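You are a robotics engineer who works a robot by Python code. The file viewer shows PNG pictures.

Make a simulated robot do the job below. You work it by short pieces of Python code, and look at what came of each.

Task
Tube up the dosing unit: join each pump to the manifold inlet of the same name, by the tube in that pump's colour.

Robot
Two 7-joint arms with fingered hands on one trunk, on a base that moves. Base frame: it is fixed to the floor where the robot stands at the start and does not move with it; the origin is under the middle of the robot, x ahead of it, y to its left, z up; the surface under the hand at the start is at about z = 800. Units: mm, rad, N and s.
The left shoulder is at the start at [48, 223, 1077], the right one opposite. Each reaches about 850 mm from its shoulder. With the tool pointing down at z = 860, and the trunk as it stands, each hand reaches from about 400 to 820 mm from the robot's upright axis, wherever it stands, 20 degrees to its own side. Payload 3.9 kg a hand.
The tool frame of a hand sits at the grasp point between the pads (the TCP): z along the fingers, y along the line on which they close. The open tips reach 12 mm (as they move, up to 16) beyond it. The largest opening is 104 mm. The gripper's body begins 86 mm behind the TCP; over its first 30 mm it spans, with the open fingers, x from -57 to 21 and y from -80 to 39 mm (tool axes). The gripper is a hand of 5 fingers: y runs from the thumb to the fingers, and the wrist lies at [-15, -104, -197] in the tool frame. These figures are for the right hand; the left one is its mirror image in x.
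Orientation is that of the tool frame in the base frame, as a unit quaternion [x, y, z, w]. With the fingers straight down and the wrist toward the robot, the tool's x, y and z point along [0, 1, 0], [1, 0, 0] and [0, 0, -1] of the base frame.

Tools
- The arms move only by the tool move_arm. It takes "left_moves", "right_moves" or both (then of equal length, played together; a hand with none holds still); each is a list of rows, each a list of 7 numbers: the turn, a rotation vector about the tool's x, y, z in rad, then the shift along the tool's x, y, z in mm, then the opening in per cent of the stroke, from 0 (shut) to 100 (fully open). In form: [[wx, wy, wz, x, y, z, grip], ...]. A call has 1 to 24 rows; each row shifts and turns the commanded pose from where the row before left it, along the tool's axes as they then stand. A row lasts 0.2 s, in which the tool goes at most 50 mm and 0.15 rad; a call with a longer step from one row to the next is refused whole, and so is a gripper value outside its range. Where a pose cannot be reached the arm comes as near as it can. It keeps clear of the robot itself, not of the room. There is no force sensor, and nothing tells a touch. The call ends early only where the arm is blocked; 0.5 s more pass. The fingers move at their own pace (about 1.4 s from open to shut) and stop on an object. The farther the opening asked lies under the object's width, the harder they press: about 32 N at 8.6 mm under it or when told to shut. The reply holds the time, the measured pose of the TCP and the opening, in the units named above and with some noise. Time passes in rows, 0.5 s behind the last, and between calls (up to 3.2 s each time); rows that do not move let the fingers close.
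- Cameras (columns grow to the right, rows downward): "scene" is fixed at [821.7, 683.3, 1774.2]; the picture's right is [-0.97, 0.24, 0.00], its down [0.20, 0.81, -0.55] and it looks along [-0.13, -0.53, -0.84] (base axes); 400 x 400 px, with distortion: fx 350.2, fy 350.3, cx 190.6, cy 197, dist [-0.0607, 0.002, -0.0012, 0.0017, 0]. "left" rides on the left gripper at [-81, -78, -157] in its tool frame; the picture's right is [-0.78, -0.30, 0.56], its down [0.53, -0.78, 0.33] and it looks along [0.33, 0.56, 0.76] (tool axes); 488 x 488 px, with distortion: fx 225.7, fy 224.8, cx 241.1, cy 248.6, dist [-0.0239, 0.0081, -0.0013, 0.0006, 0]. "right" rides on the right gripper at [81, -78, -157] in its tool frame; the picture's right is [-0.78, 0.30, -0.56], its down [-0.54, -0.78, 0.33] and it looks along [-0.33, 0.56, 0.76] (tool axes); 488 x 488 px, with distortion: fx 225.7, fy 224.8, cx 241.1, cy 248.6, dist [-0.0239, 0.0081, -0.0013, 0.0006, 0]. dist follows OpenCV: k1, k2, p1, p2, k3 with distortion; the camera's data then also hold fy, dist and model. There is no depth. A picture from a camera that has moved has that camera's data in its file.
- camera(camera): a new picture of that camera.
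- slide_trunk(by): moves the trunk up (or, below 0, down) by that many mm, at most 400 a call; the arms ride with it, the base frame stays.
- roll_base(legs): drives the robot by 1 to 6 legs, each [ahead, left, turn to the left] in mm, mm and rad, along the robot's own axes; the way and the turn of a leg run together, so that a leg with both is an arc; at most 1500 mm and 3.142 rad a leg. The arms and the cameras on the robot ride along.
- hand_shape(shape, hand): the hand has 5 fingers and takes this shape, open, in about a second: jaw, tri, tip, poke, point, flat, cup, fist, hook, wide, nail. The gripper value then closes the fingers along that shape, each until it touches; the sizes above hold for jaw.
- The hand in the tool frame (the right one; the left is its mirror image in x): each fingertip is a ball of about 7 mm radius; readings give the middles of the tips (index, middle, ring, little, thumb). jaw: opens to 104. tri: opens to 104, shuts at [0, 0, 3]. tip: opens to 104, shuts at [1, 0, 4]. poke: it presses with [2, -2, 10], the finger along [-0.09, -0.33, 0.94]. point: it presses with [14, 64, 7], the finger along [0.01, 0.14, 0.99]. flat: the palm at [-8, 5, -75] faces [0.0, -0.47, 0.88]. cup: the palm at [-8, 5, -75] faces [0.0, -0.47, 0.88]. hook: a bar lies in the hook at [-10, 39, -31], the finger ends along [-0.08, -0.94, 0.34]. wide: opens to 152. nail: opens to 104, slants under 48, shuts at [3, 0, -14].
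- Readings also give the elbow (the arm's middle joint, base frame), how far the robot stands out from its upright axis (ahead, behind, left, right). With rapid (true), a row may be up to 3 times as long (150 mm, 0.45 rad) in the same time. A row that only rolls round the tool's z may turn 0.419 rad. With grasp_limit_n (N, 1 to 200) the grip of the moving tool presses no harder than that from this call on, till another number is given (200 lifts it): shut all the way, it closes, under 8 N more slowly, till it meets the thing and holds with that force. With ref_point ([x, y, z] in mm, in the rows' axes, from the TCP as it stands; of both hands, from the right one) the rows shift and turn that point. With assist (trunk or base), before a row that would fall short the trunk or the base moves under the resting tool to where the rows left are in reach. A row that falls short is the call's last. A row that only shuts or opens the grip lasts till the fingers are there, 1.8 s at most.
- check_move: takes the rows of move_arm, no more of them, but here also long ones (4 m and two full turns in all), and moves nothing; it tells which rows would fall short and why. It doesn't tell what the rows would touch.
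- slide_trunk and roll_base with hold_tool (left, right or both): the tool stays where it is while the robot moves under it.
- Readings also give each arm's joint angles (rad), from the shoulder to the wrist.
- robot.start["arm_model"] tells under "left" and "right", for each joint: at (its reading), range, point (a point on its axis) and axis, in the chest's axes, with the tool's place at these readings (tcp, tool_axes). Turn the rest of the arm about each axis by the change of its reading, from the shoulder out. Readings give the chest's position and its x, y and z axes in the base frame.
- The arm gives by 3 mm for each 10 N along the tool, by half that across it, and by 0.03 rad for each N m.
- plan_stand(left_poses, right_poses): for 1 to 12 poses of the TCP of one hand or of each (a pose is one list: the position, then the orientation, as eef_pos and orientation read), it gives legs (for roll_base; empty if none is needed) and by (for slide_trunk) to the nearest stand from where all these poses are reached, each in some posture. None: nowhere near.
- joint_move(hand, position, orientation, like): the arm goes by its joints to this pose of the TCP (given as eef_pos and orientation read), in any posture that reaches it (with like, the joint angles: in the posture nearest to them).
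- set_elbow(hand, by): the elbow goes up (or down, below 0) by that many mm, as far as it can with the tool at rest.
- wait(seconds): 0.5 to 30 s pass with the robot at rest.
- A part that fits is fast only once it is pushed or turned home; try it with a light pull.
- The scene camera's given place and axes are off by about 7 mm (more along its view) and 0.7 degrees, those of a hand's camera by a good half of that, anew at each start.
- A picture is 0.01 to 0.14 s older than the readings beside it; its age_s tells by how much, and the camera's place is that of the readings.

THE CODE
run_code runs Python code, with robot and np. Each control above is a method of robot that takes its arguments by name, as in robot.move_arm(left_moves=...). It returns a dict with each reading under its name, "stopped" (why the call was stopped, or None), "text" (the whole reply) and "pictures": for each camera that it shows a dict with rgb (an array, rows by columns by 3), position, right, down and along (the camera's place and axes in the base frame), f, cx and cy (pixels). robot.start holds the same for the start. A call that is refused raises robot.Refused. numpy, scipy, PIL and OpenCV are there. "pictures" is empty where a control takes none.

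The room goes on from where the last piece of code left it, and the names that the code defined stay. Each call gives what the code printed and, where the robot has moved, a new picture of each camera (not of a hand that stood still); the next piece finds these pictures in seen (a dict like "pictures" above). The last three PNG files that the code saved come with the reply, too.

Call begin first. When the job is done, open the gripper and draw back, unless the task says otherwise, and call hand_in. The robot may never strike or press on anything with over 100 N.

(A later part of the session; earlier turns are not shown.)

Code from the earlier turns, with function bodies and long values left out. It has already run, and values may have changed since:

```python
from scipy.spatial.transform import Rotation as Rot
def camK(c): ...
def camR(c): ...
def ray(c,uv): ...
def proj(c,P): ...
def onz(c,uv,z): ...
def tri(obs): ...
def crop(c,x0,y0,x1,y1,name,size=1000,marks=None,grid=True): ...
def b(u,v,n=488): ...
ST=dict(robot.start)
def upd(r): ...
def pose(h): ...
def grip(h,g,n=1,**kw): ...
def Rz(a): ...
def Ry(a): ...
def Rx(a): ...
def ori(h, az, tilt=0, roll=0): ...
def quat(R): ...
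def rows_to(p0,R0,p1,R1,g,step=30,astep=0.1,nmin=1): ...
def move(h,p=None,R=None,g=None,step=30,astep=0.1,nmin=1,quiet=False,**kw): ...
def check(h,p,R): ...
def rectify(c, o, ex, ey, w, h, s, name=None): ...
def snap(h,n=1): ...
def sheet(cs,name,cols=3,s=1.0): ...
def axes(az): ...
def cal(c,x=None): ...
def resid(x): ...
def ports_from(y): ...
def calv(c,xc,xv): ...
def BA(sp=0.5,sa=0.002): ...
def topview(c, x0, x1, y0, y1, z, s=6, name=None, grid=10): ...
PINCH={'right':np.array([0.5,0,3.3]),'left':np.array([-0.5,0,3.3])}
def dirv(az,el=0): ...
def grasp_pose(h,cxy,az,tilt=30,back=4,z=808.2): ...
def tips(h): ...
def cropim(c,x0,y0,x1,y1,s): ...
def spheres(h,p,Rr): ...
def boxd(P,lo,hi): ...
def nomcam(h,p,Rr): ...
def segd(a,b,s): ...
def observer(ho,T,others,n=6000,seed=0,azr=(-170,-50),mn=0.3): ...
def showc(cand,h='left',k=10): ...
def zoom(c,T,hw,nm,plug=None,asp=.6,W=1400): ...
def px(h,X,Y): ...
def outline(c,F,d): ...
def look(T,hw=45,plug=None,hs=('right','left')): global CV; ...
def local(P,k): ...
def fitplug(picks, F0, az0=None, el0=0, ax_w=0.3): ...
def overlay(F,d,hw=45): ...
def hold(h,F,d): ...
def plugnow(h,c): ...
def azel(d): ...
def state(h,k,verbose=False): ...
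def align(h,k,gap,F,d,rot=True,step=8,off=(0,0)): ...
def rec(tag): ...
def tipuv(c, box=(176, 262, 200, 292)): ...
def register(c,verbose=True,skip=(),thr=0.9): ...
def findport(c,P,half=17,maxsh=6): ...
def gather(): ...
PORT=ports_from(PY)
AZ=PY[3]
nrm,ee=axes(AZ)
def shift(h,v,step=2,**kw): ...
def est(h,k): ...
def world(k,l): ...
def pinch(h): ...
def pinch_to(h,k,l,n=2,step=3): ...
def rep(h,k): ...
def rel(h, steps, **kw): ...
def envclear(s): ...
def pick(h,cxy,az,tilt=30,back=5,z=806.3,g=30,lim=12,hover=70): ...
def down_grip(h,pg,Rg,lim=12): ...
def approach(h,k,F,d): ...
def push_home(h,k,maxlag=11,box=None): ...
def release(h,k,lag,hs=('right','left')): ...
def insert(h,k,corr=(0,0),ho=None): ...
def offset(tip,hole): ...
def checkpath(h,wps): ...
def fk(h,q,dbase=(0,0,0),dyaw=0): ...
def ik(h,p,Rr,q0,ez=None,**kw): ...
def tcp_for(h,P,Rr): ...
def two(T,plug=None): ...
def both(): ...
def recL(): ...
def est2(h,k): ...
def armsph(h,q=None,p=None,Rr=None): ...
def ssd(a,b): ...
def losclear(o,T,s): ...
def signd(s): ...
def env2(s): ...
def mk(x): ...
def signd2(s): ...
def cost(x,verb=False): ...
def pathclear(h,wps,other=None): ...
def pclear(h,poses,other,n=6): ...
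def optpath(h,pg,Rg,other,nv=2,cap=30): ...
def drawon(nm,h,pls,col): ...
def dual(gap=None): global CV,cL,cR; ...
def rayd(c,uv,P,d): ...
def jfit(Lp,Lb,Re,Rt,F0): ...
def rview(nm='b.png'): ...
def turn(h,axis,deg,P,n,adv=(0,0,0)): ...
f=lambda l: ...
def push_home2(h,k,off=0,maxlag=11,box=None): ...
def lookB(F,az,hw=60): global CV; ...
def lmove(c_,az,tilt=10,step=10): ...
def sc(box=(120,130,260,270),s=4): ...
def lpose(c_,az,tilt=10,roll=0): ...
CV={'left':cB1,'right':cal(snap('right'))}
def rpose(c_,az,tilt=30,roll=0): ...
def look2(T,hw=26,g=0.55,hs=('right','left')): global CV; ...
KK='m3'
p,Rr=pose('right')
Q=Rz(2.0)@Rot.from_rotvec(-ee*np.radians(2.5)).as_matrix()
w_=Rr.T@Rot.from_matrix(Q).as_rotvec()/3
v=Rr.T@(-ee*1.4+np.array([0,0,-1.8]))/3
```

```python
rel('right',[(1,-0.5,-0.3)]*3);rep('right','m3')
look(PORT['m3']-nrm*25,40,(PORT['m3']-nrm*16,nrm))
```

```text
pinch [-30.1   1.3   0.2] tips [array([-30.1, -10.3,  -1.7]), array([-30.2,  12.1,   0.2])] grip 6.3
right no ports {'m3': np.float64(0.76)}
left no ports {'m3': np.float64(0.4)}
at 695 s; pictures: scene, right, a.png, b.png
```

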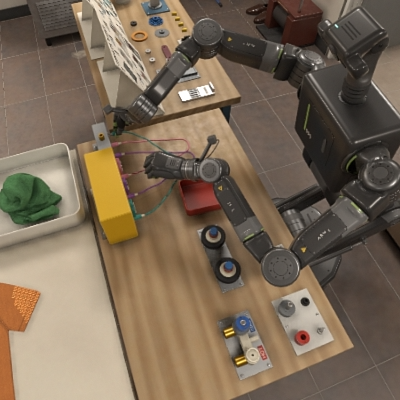

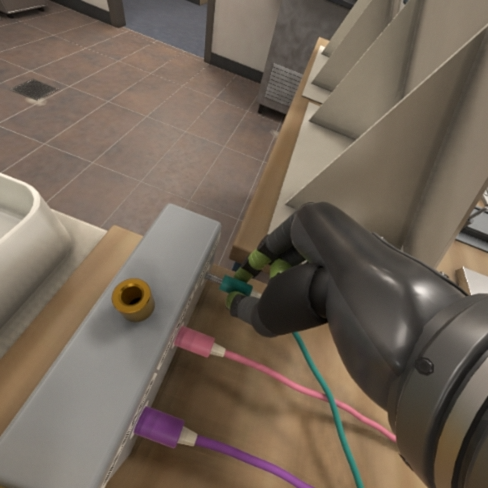

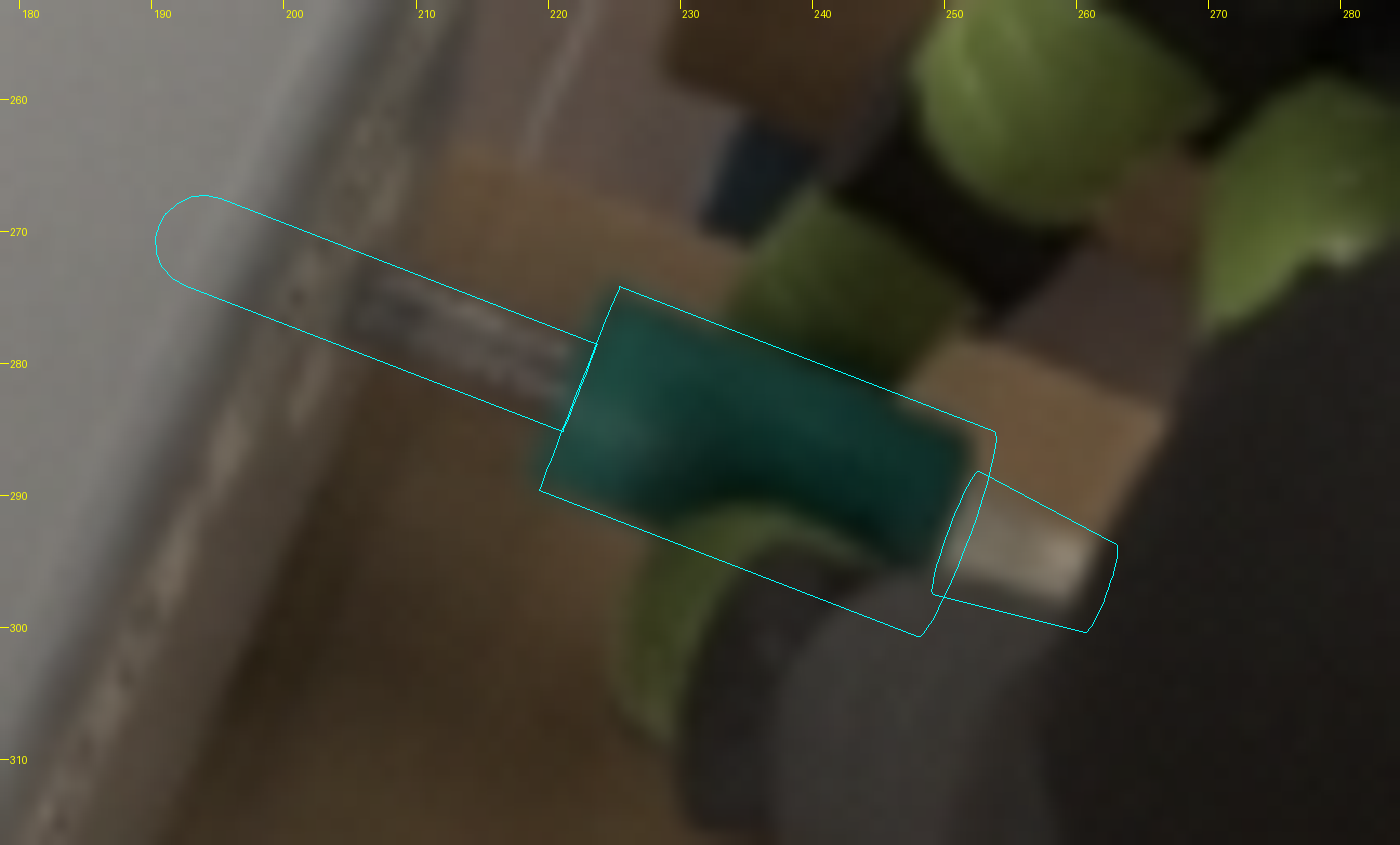

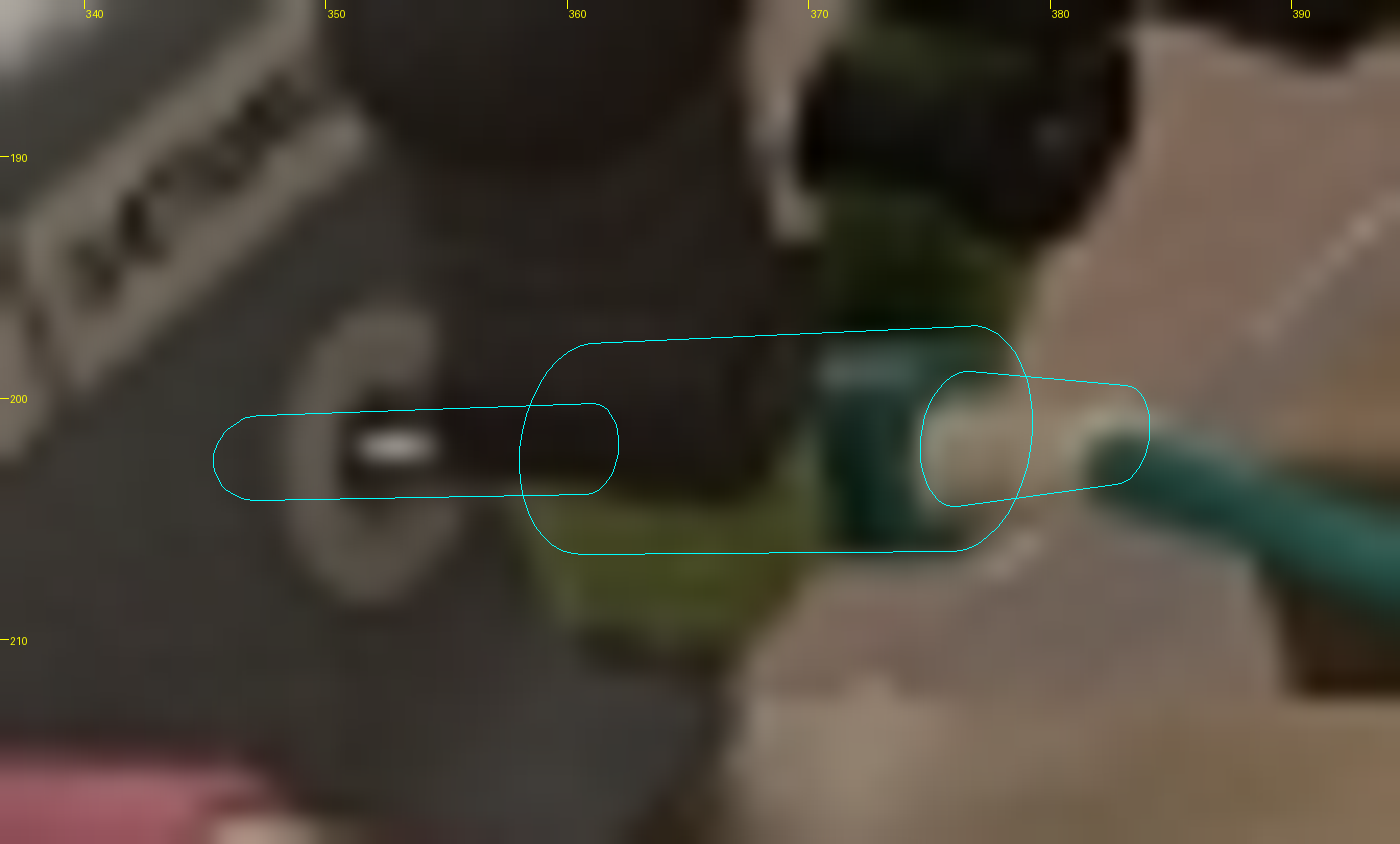

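```python
rel('right',[(-1,0,0)]*2);grip('right',24)
move('right',*rpose(world('m3',[-48,-0.8,-0.3]),AZ,27),step=5,astep=.03)
pinch_to('right','m3',[-48,-0.8,-0.3],3,step=5);rep('right','m3')
look(PORT['m3']-nrm*30,40,(PORT['m3']-nrm*15,nrm))
```

```text
right at [ 845.3 -232.7  844.9] err [-0.433  0.484  1.125] ang 0.11 grip 25.1
  pinch at [-48.   -1.7   0.8]
  pinch [-48.   -1.7   0.8] tips [array([-48.2, -21.2,  -0.7]), array([-48.3,  18.8,   0.9])] grip 25.1
right no ports {'m3': np.float64(0.76)}
left no ports {'m3': np.float64(0.74)}
at 699 s; pictures: scene, right, a.png, b.png
```

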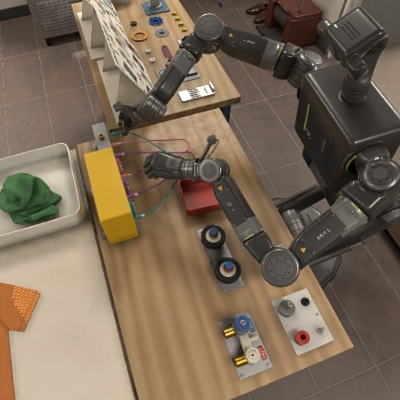

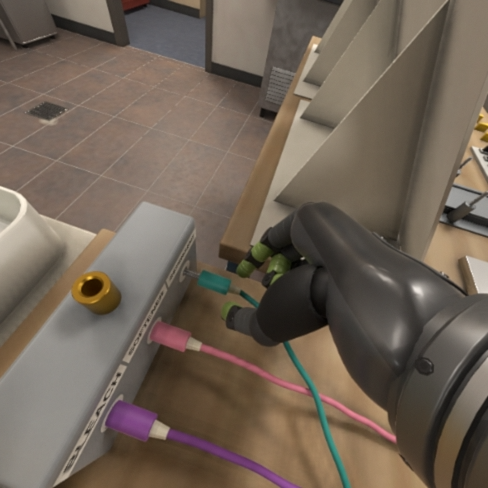

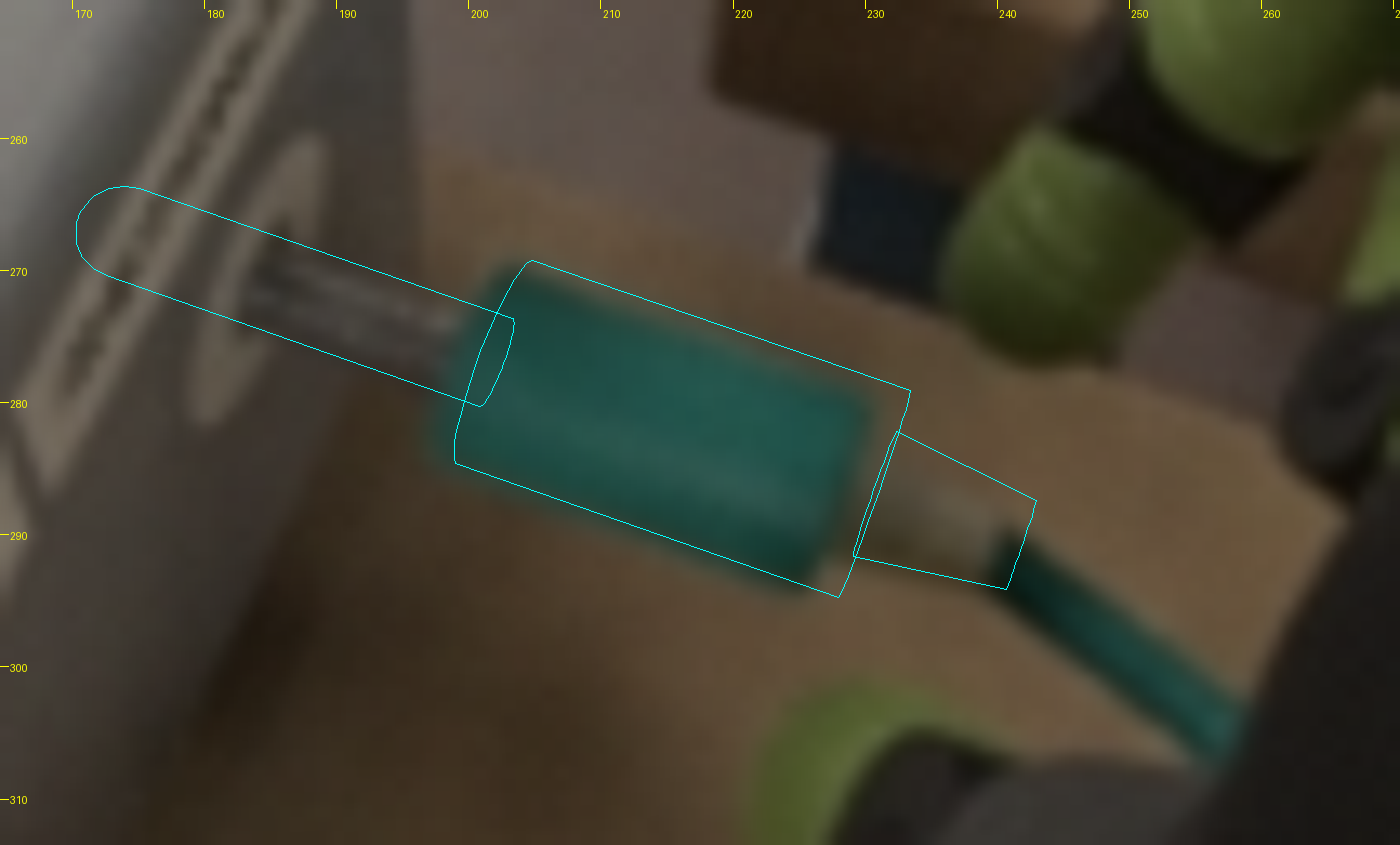

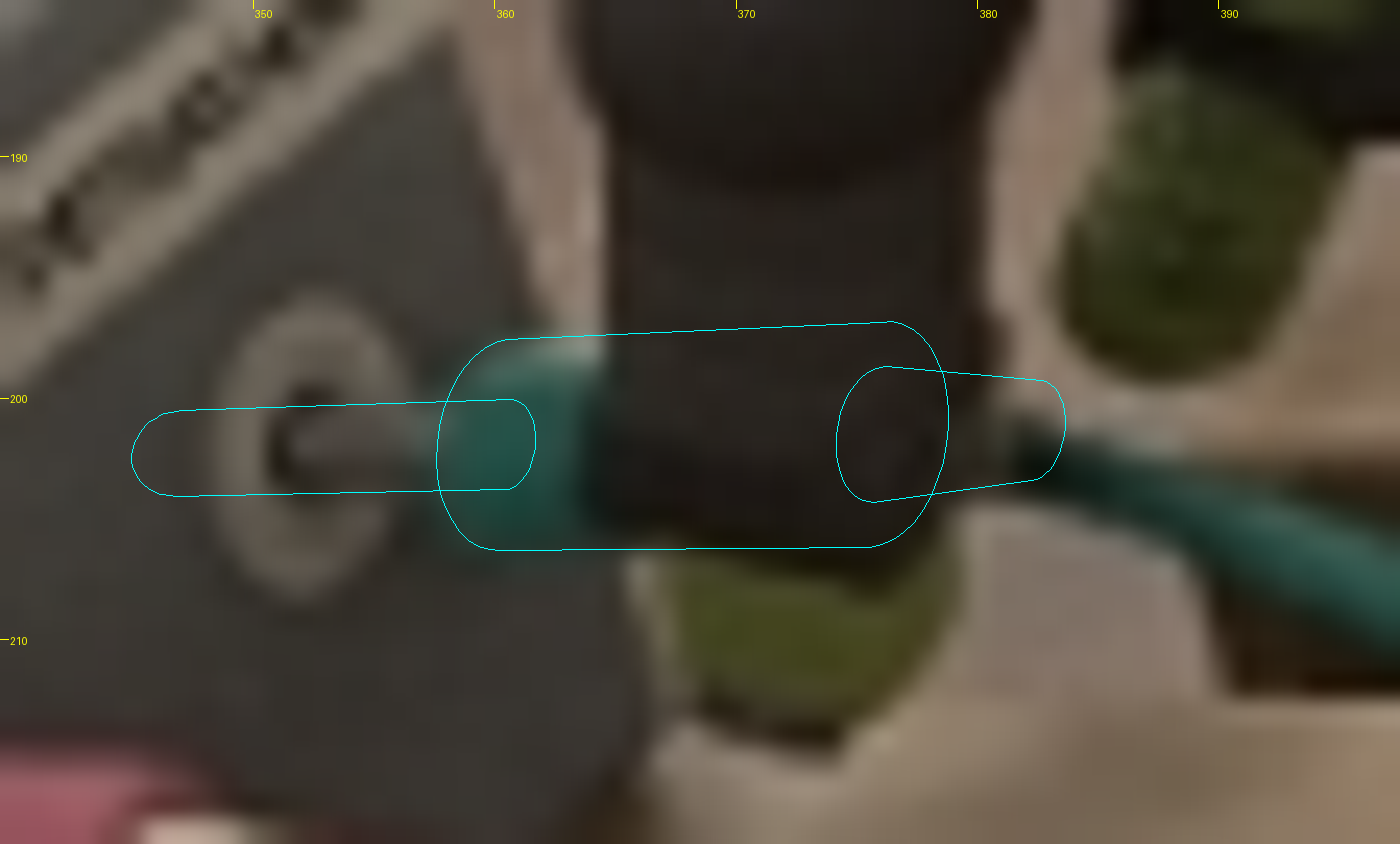

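```python
rel('right',[(0.7,0.8,-0.8)])
lag=push_home2('right','m3',0.5)
look(PORT['m3']-nrm*18,40,(PORT['m3'],nrm))
```

```text
pinch [-47.1  -1.2  -0.4] tips [array([-44.8,  -7.9,   0.1]), array([-47.7,   7. ,   0.2])] grip 0.1
  pinch [-46.1  -1.8  -1.1] lag 2.1 tips [array([-43.8,  -8.5,  -0.6]), array([-46.7,   6.4,  -0.5])] 
  pinch [-43.9  -1.3  -1.3] lag 2.8 tips [array([-41.6,  -8. ,  -0.8]), array([-44.7,   7.2,  -1.5])] 
  pinch [-43.7  -1.6  -0.6] lag 5.6 tips [array([-41.4,  -8.3,  -0.1]), array([-45.4,   6.9,  -0.5])] 
  pinch [-42.2  -2.   -0.4] lag 7.2 tips [array([-39.9,  -8.7,   0.1]), array([-43.9,   6.6,  -0.3])] 
  pinch [-40.5  -2.5   0.8] lag 8.4 tips [array([-38.2,  -9.2,   1.3]), array([-44.3,   6.6,  -0.3])] 
  pinch [-34.3  -1.1   0.9] lag 5.3 tips [array([-32. ,  -7.8,   1.4]), array([-36.5,   8. ,   0.4])] 
  pinch [-31.9  -1.1   0.8] lag 5.8 tips [array([-29.6,  -7.8,   1.3]), array([-34.1,   8. ,   0.3])] 
  pinch [-31.   -2.6   0.6] lag 8.0 tips [array([-28.7,  -9.3,   1.1]), array([-34.4,   6.1,  -1.1])] 
  pinch [-30.6  -2.6   0.7] lag 10.6 tips [array([-28.4,  -9.3,   1.2]), array([-34.,   6.,  -1.])] 
right no ports {'m3': np.float64(0.59)}
left no ports {'m3': np.float64(0.51)}
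at 709 s; pictures: scene, right, c.png, a.png, b.png
```

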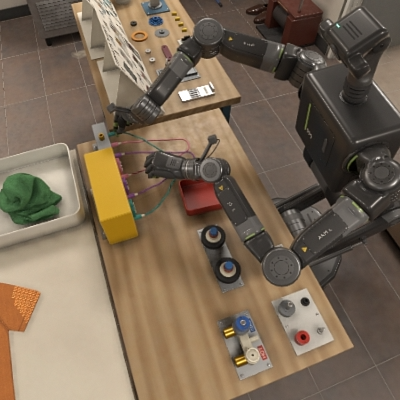

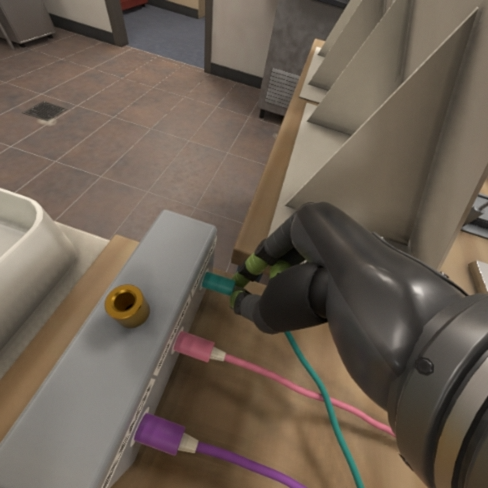

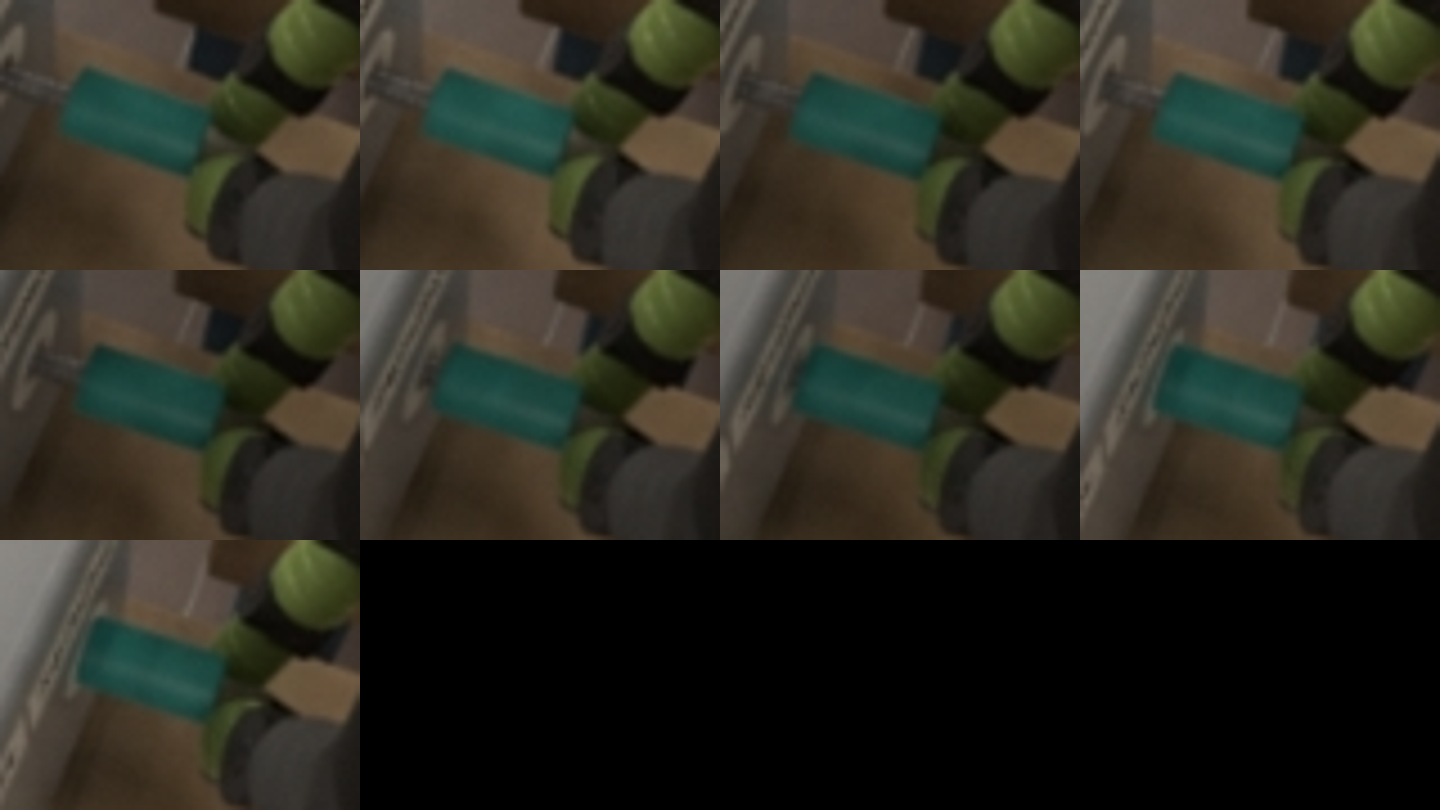

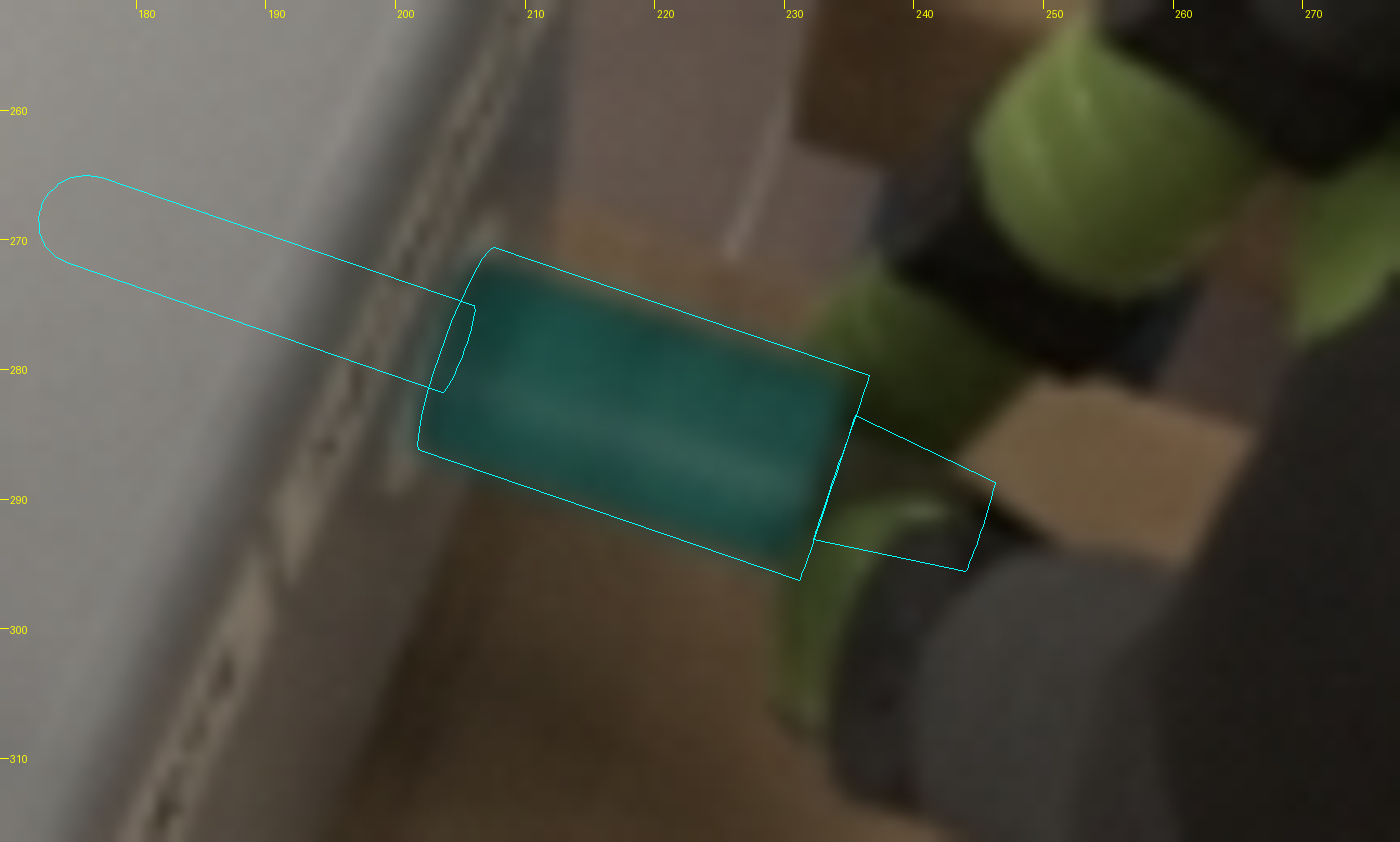

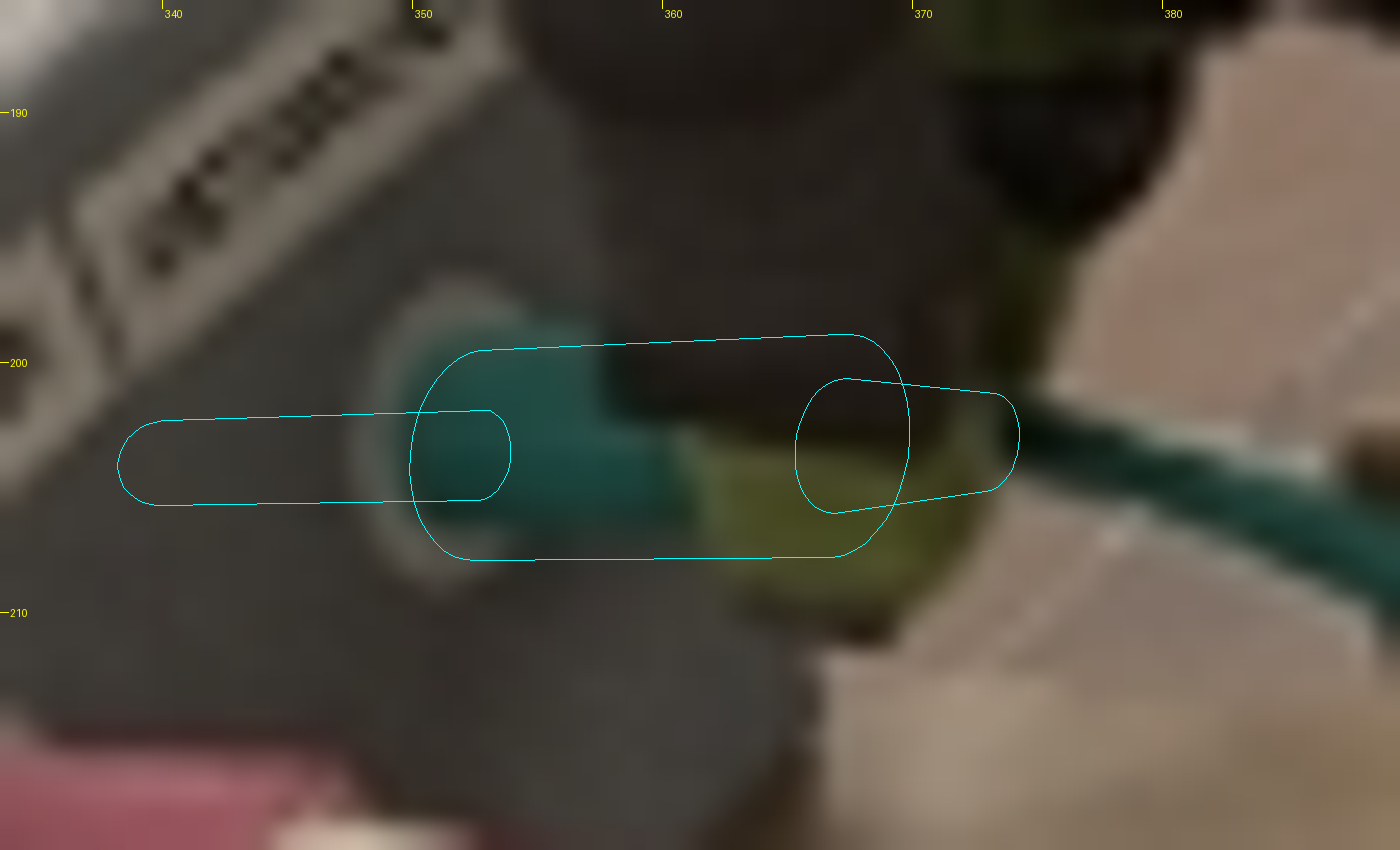

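```python
release('right','m3',lag)
```

```text
pinch [-30.5  -1.2   1.5] tips [array([-28.2,  -7.9,   2. ]), array([-33.3,   7.8,   1. ])] grip 0.1
  pinch [-33.6  -1.1   0.5] tips [array([-32.2,  -6.8,  -0.9]), array([-34.3,   9.6,   1.2])] grip 0.1
  moved(ahead,left,up) [-26.3  -0.5  30.2] turn [ 0.12 -0.24  0.03] grip 23.9
right no ports {}
left no ports {}
at 715 s; pictures: scene, right, a.png, b.png
```

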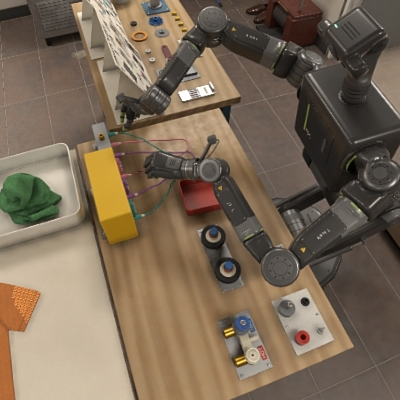

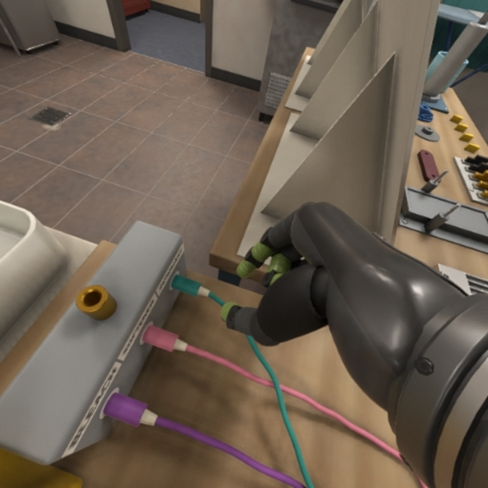

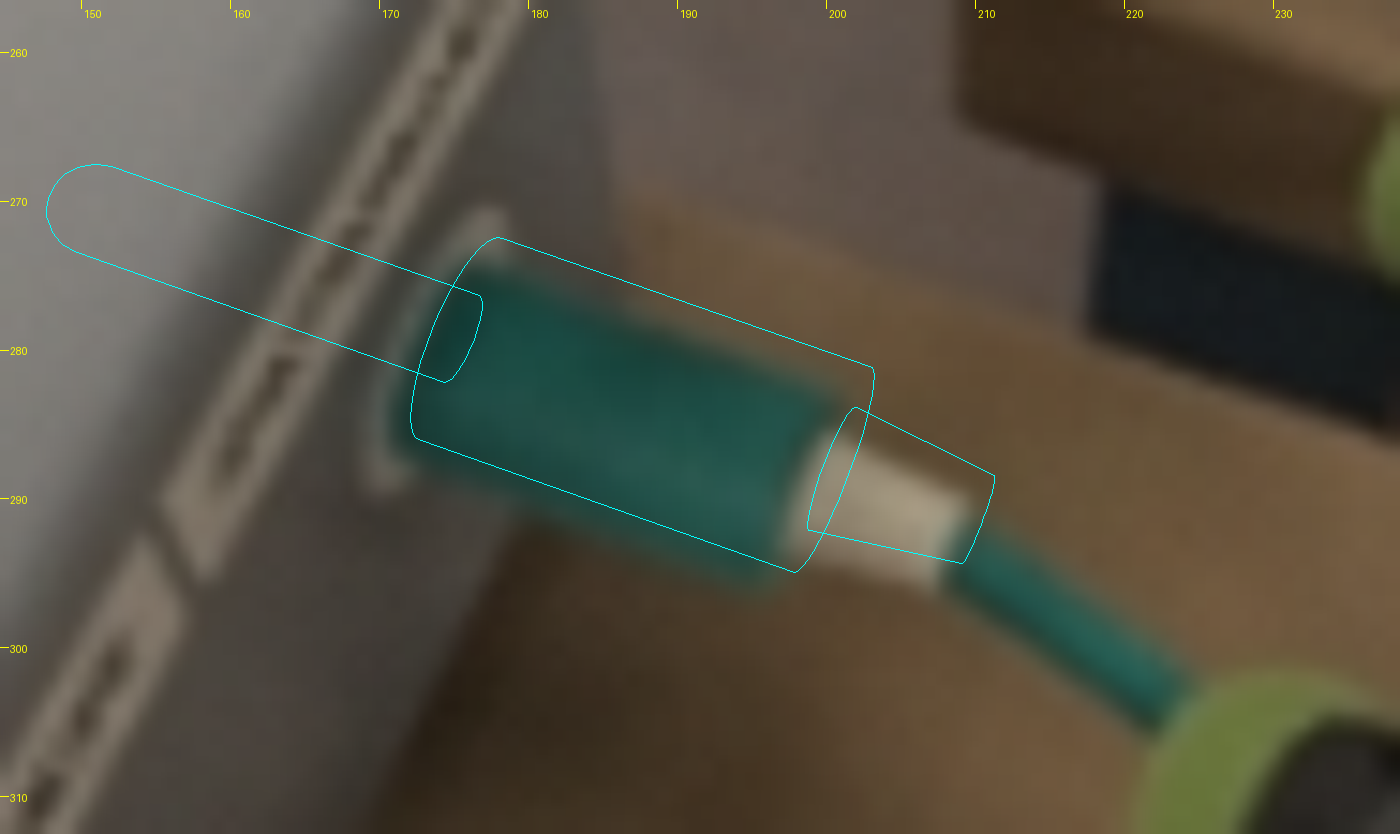

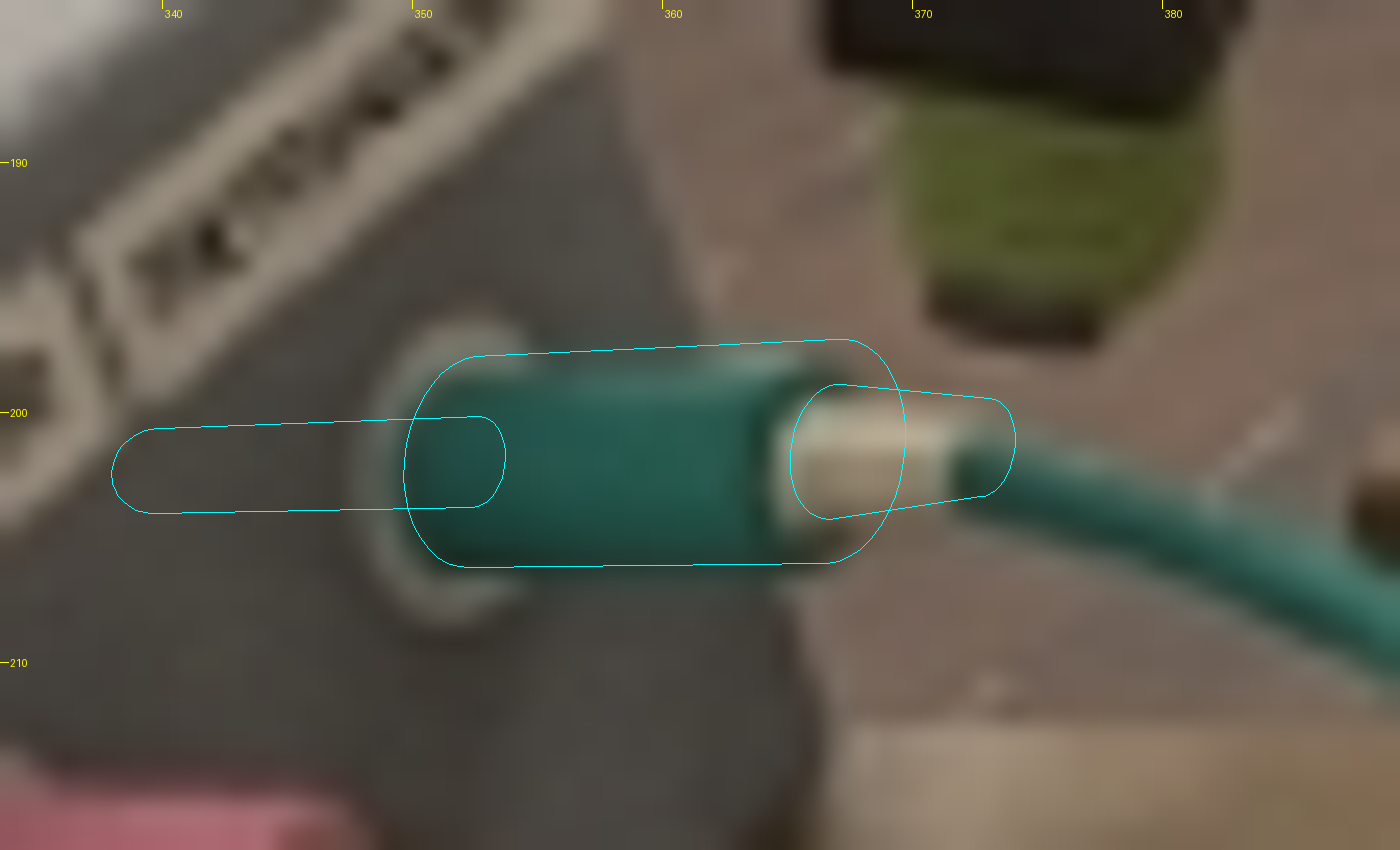

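```python
wl=[(np.array([770,60,985.]),ori('left',-110,12,-30)),(np.array([760,330,1040.]),ori('left',-90,12,-10))]
print(checkpath('left',wl));pathclear('left',wl,armsph('right'))
for p,Rr in wl: move('left',p,Rr,step=25)
wr=[rpose((800,-195,930),AZ,27),rpose((690,-130,990),10,20)]
t=checkpath('right',wr);print(t);pathclear('right',wr,armsph('left'))
if t.startswith('every'):
    for p,Rr in wr: move('right',p,Rr,step=20)
cS=robot.camera(camera='scene')['pictures']['scene']
crop(cS,160,160,250,235,'a.png',1100);crop(robot.start['pictures']['scene'],160,160,250,235,'b.png',1100);print(ST['right_joint angles'])
```

```text
every row is in reach
[(37, 329, 117), (42, 336, 121), (48, 343, 125), (54, 349, 130), (60, 356, 136), (67, 363, 141), (72, 409, 184), (74, 455, 222), (80, 501, 257), (104, 535, 293), (139, 570, 330), (165, 605, 368)]
left at [769.9  61.2 986.8] err [-0.1  1.2  1.8] ang 0.54 grip 25.2
left at [ 759.1  329.3 1040.2] err [-0.9 -0.7  0.2] ang 0.24 grip 25.2
every row is in reach
[(29, 35, 357), (37, 40, 347), (46, 47, 338), (55, 53, 328), (65, 59, 319), (74, 66, 310), (84, 79, 297), (94, 94, 284), (106, 110, 273), (119, 125, 262), (134, 142, 253), (149, 160, 244)]
right at [ 798.2 -195.9  931.7] err [ 0.136 -0.725 -1.013] ang 0.16 grip 23.9
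right at [ 687.4 -131.5  993. ] err [-1.026 -1.222  0.07 ] ang 0.25 grip 23.9
[2.335, 0.674, -1.984, 2.009, -1.726, 1.794, -0.442]
at 724 s; pictures: scene, right, left, a.png, b.png
```

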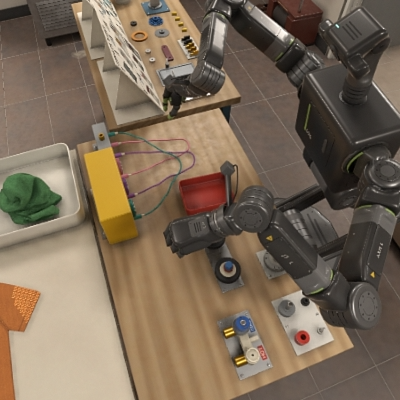

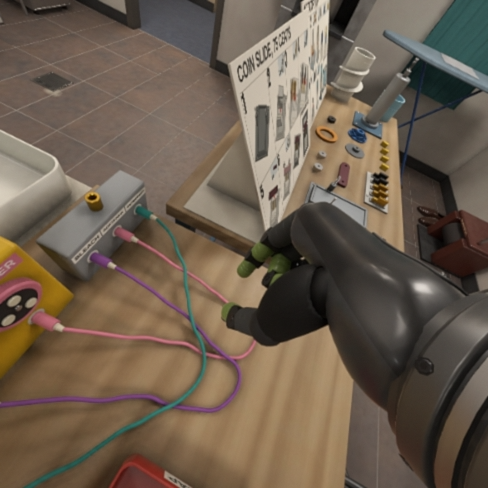

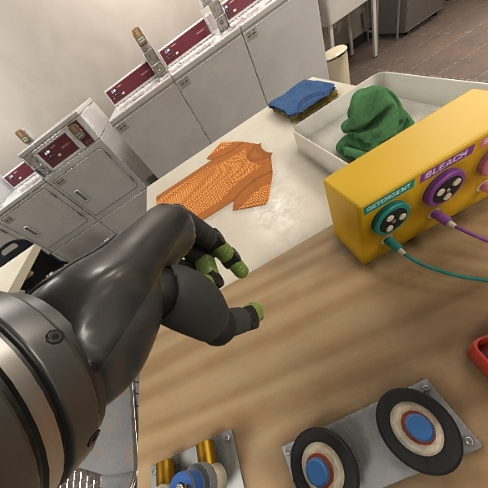

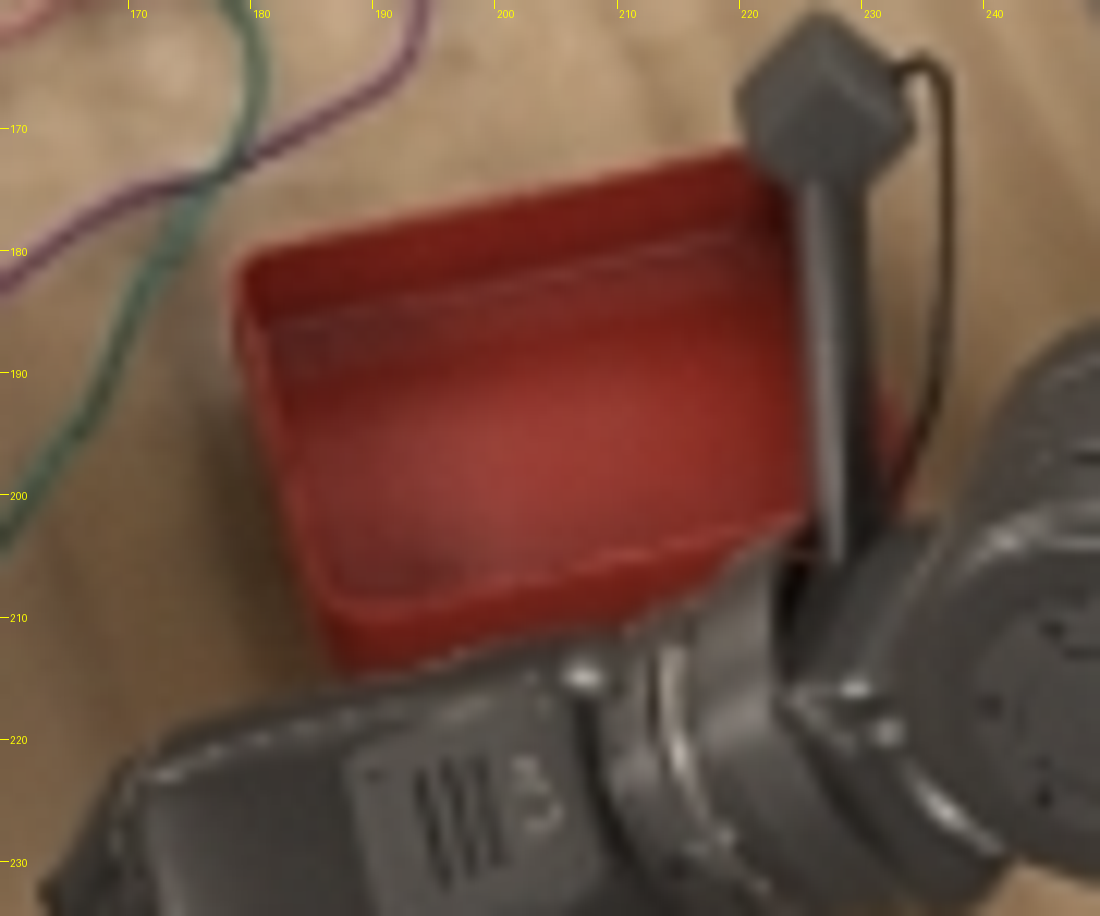

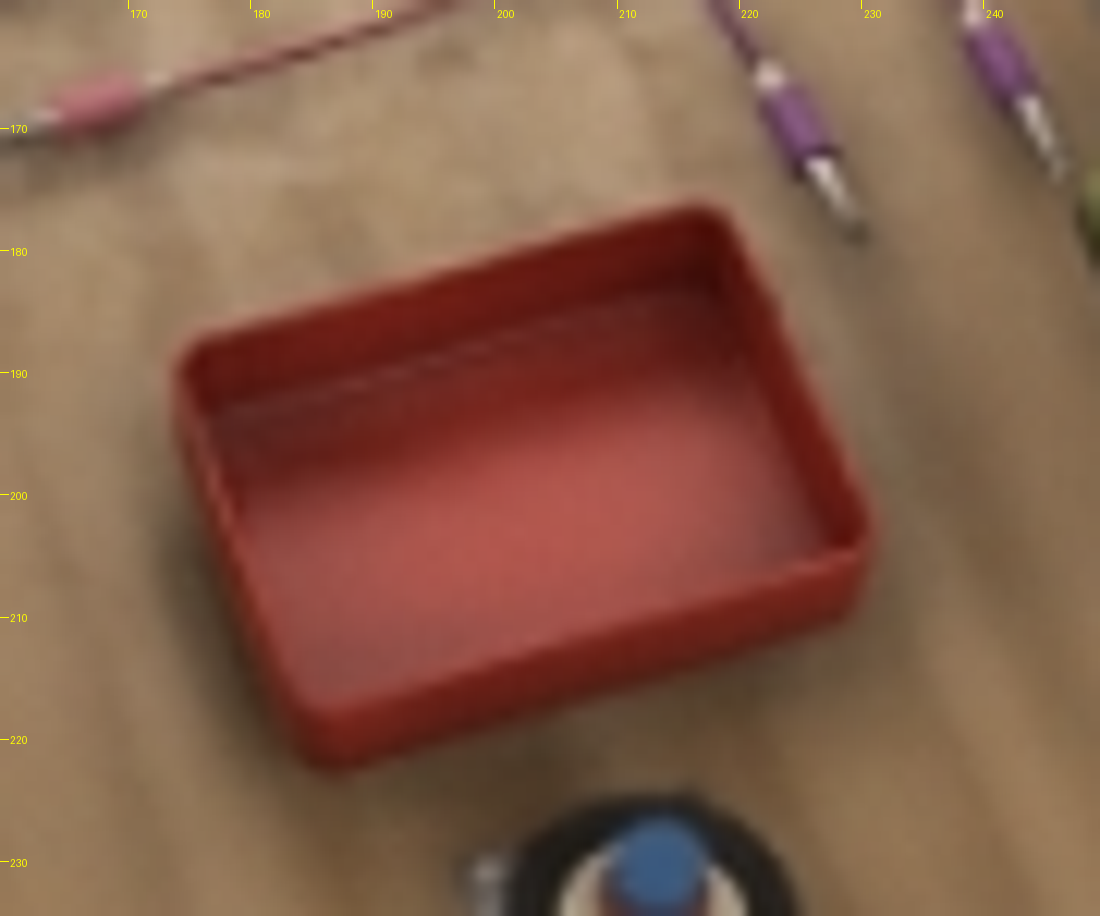

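```python
wr=[rpose((640,-50,940),5,15),rpose((622,8,880),0,12)]
t=checkpath('right',wr+[rpose((622,8,826),0,12),rpose((642,32,826),5,12)]);print(t);pathclear('right',wr,armsph('left'))
if t.startswith('every'):
    move('right',*wr[0],step=20);cR=cal(snap('right'));topview(cR,520,780,-60,200,836,s=4,name='a.png',grid=20)
    topview(robot.start['pictures']['scene'],520,780,-60,200,836,s=4,name='b.png',grid=20)
    topview(cS,520,780,-60,200,836,s=4,name='c.png',grid=20)
```

```text
every row is in reach
[(146, 173, 232), (142, 187, 218), (139, 201, 206), (137, 214, 194), (135, 228, 182), (123, 242, 171), (110, 250, 164), (96, 259, 158), (82, 267, 152), (68, 269, 147), (55, 267, 143), (41, 266, 140)]
right at [640.3 -48.8 942.3] err [ 1.632  1.317 -0.758] ang 0.16 grip 23.9
at 726 s; pictures: scene, right, a.png, b.png, c.png
```

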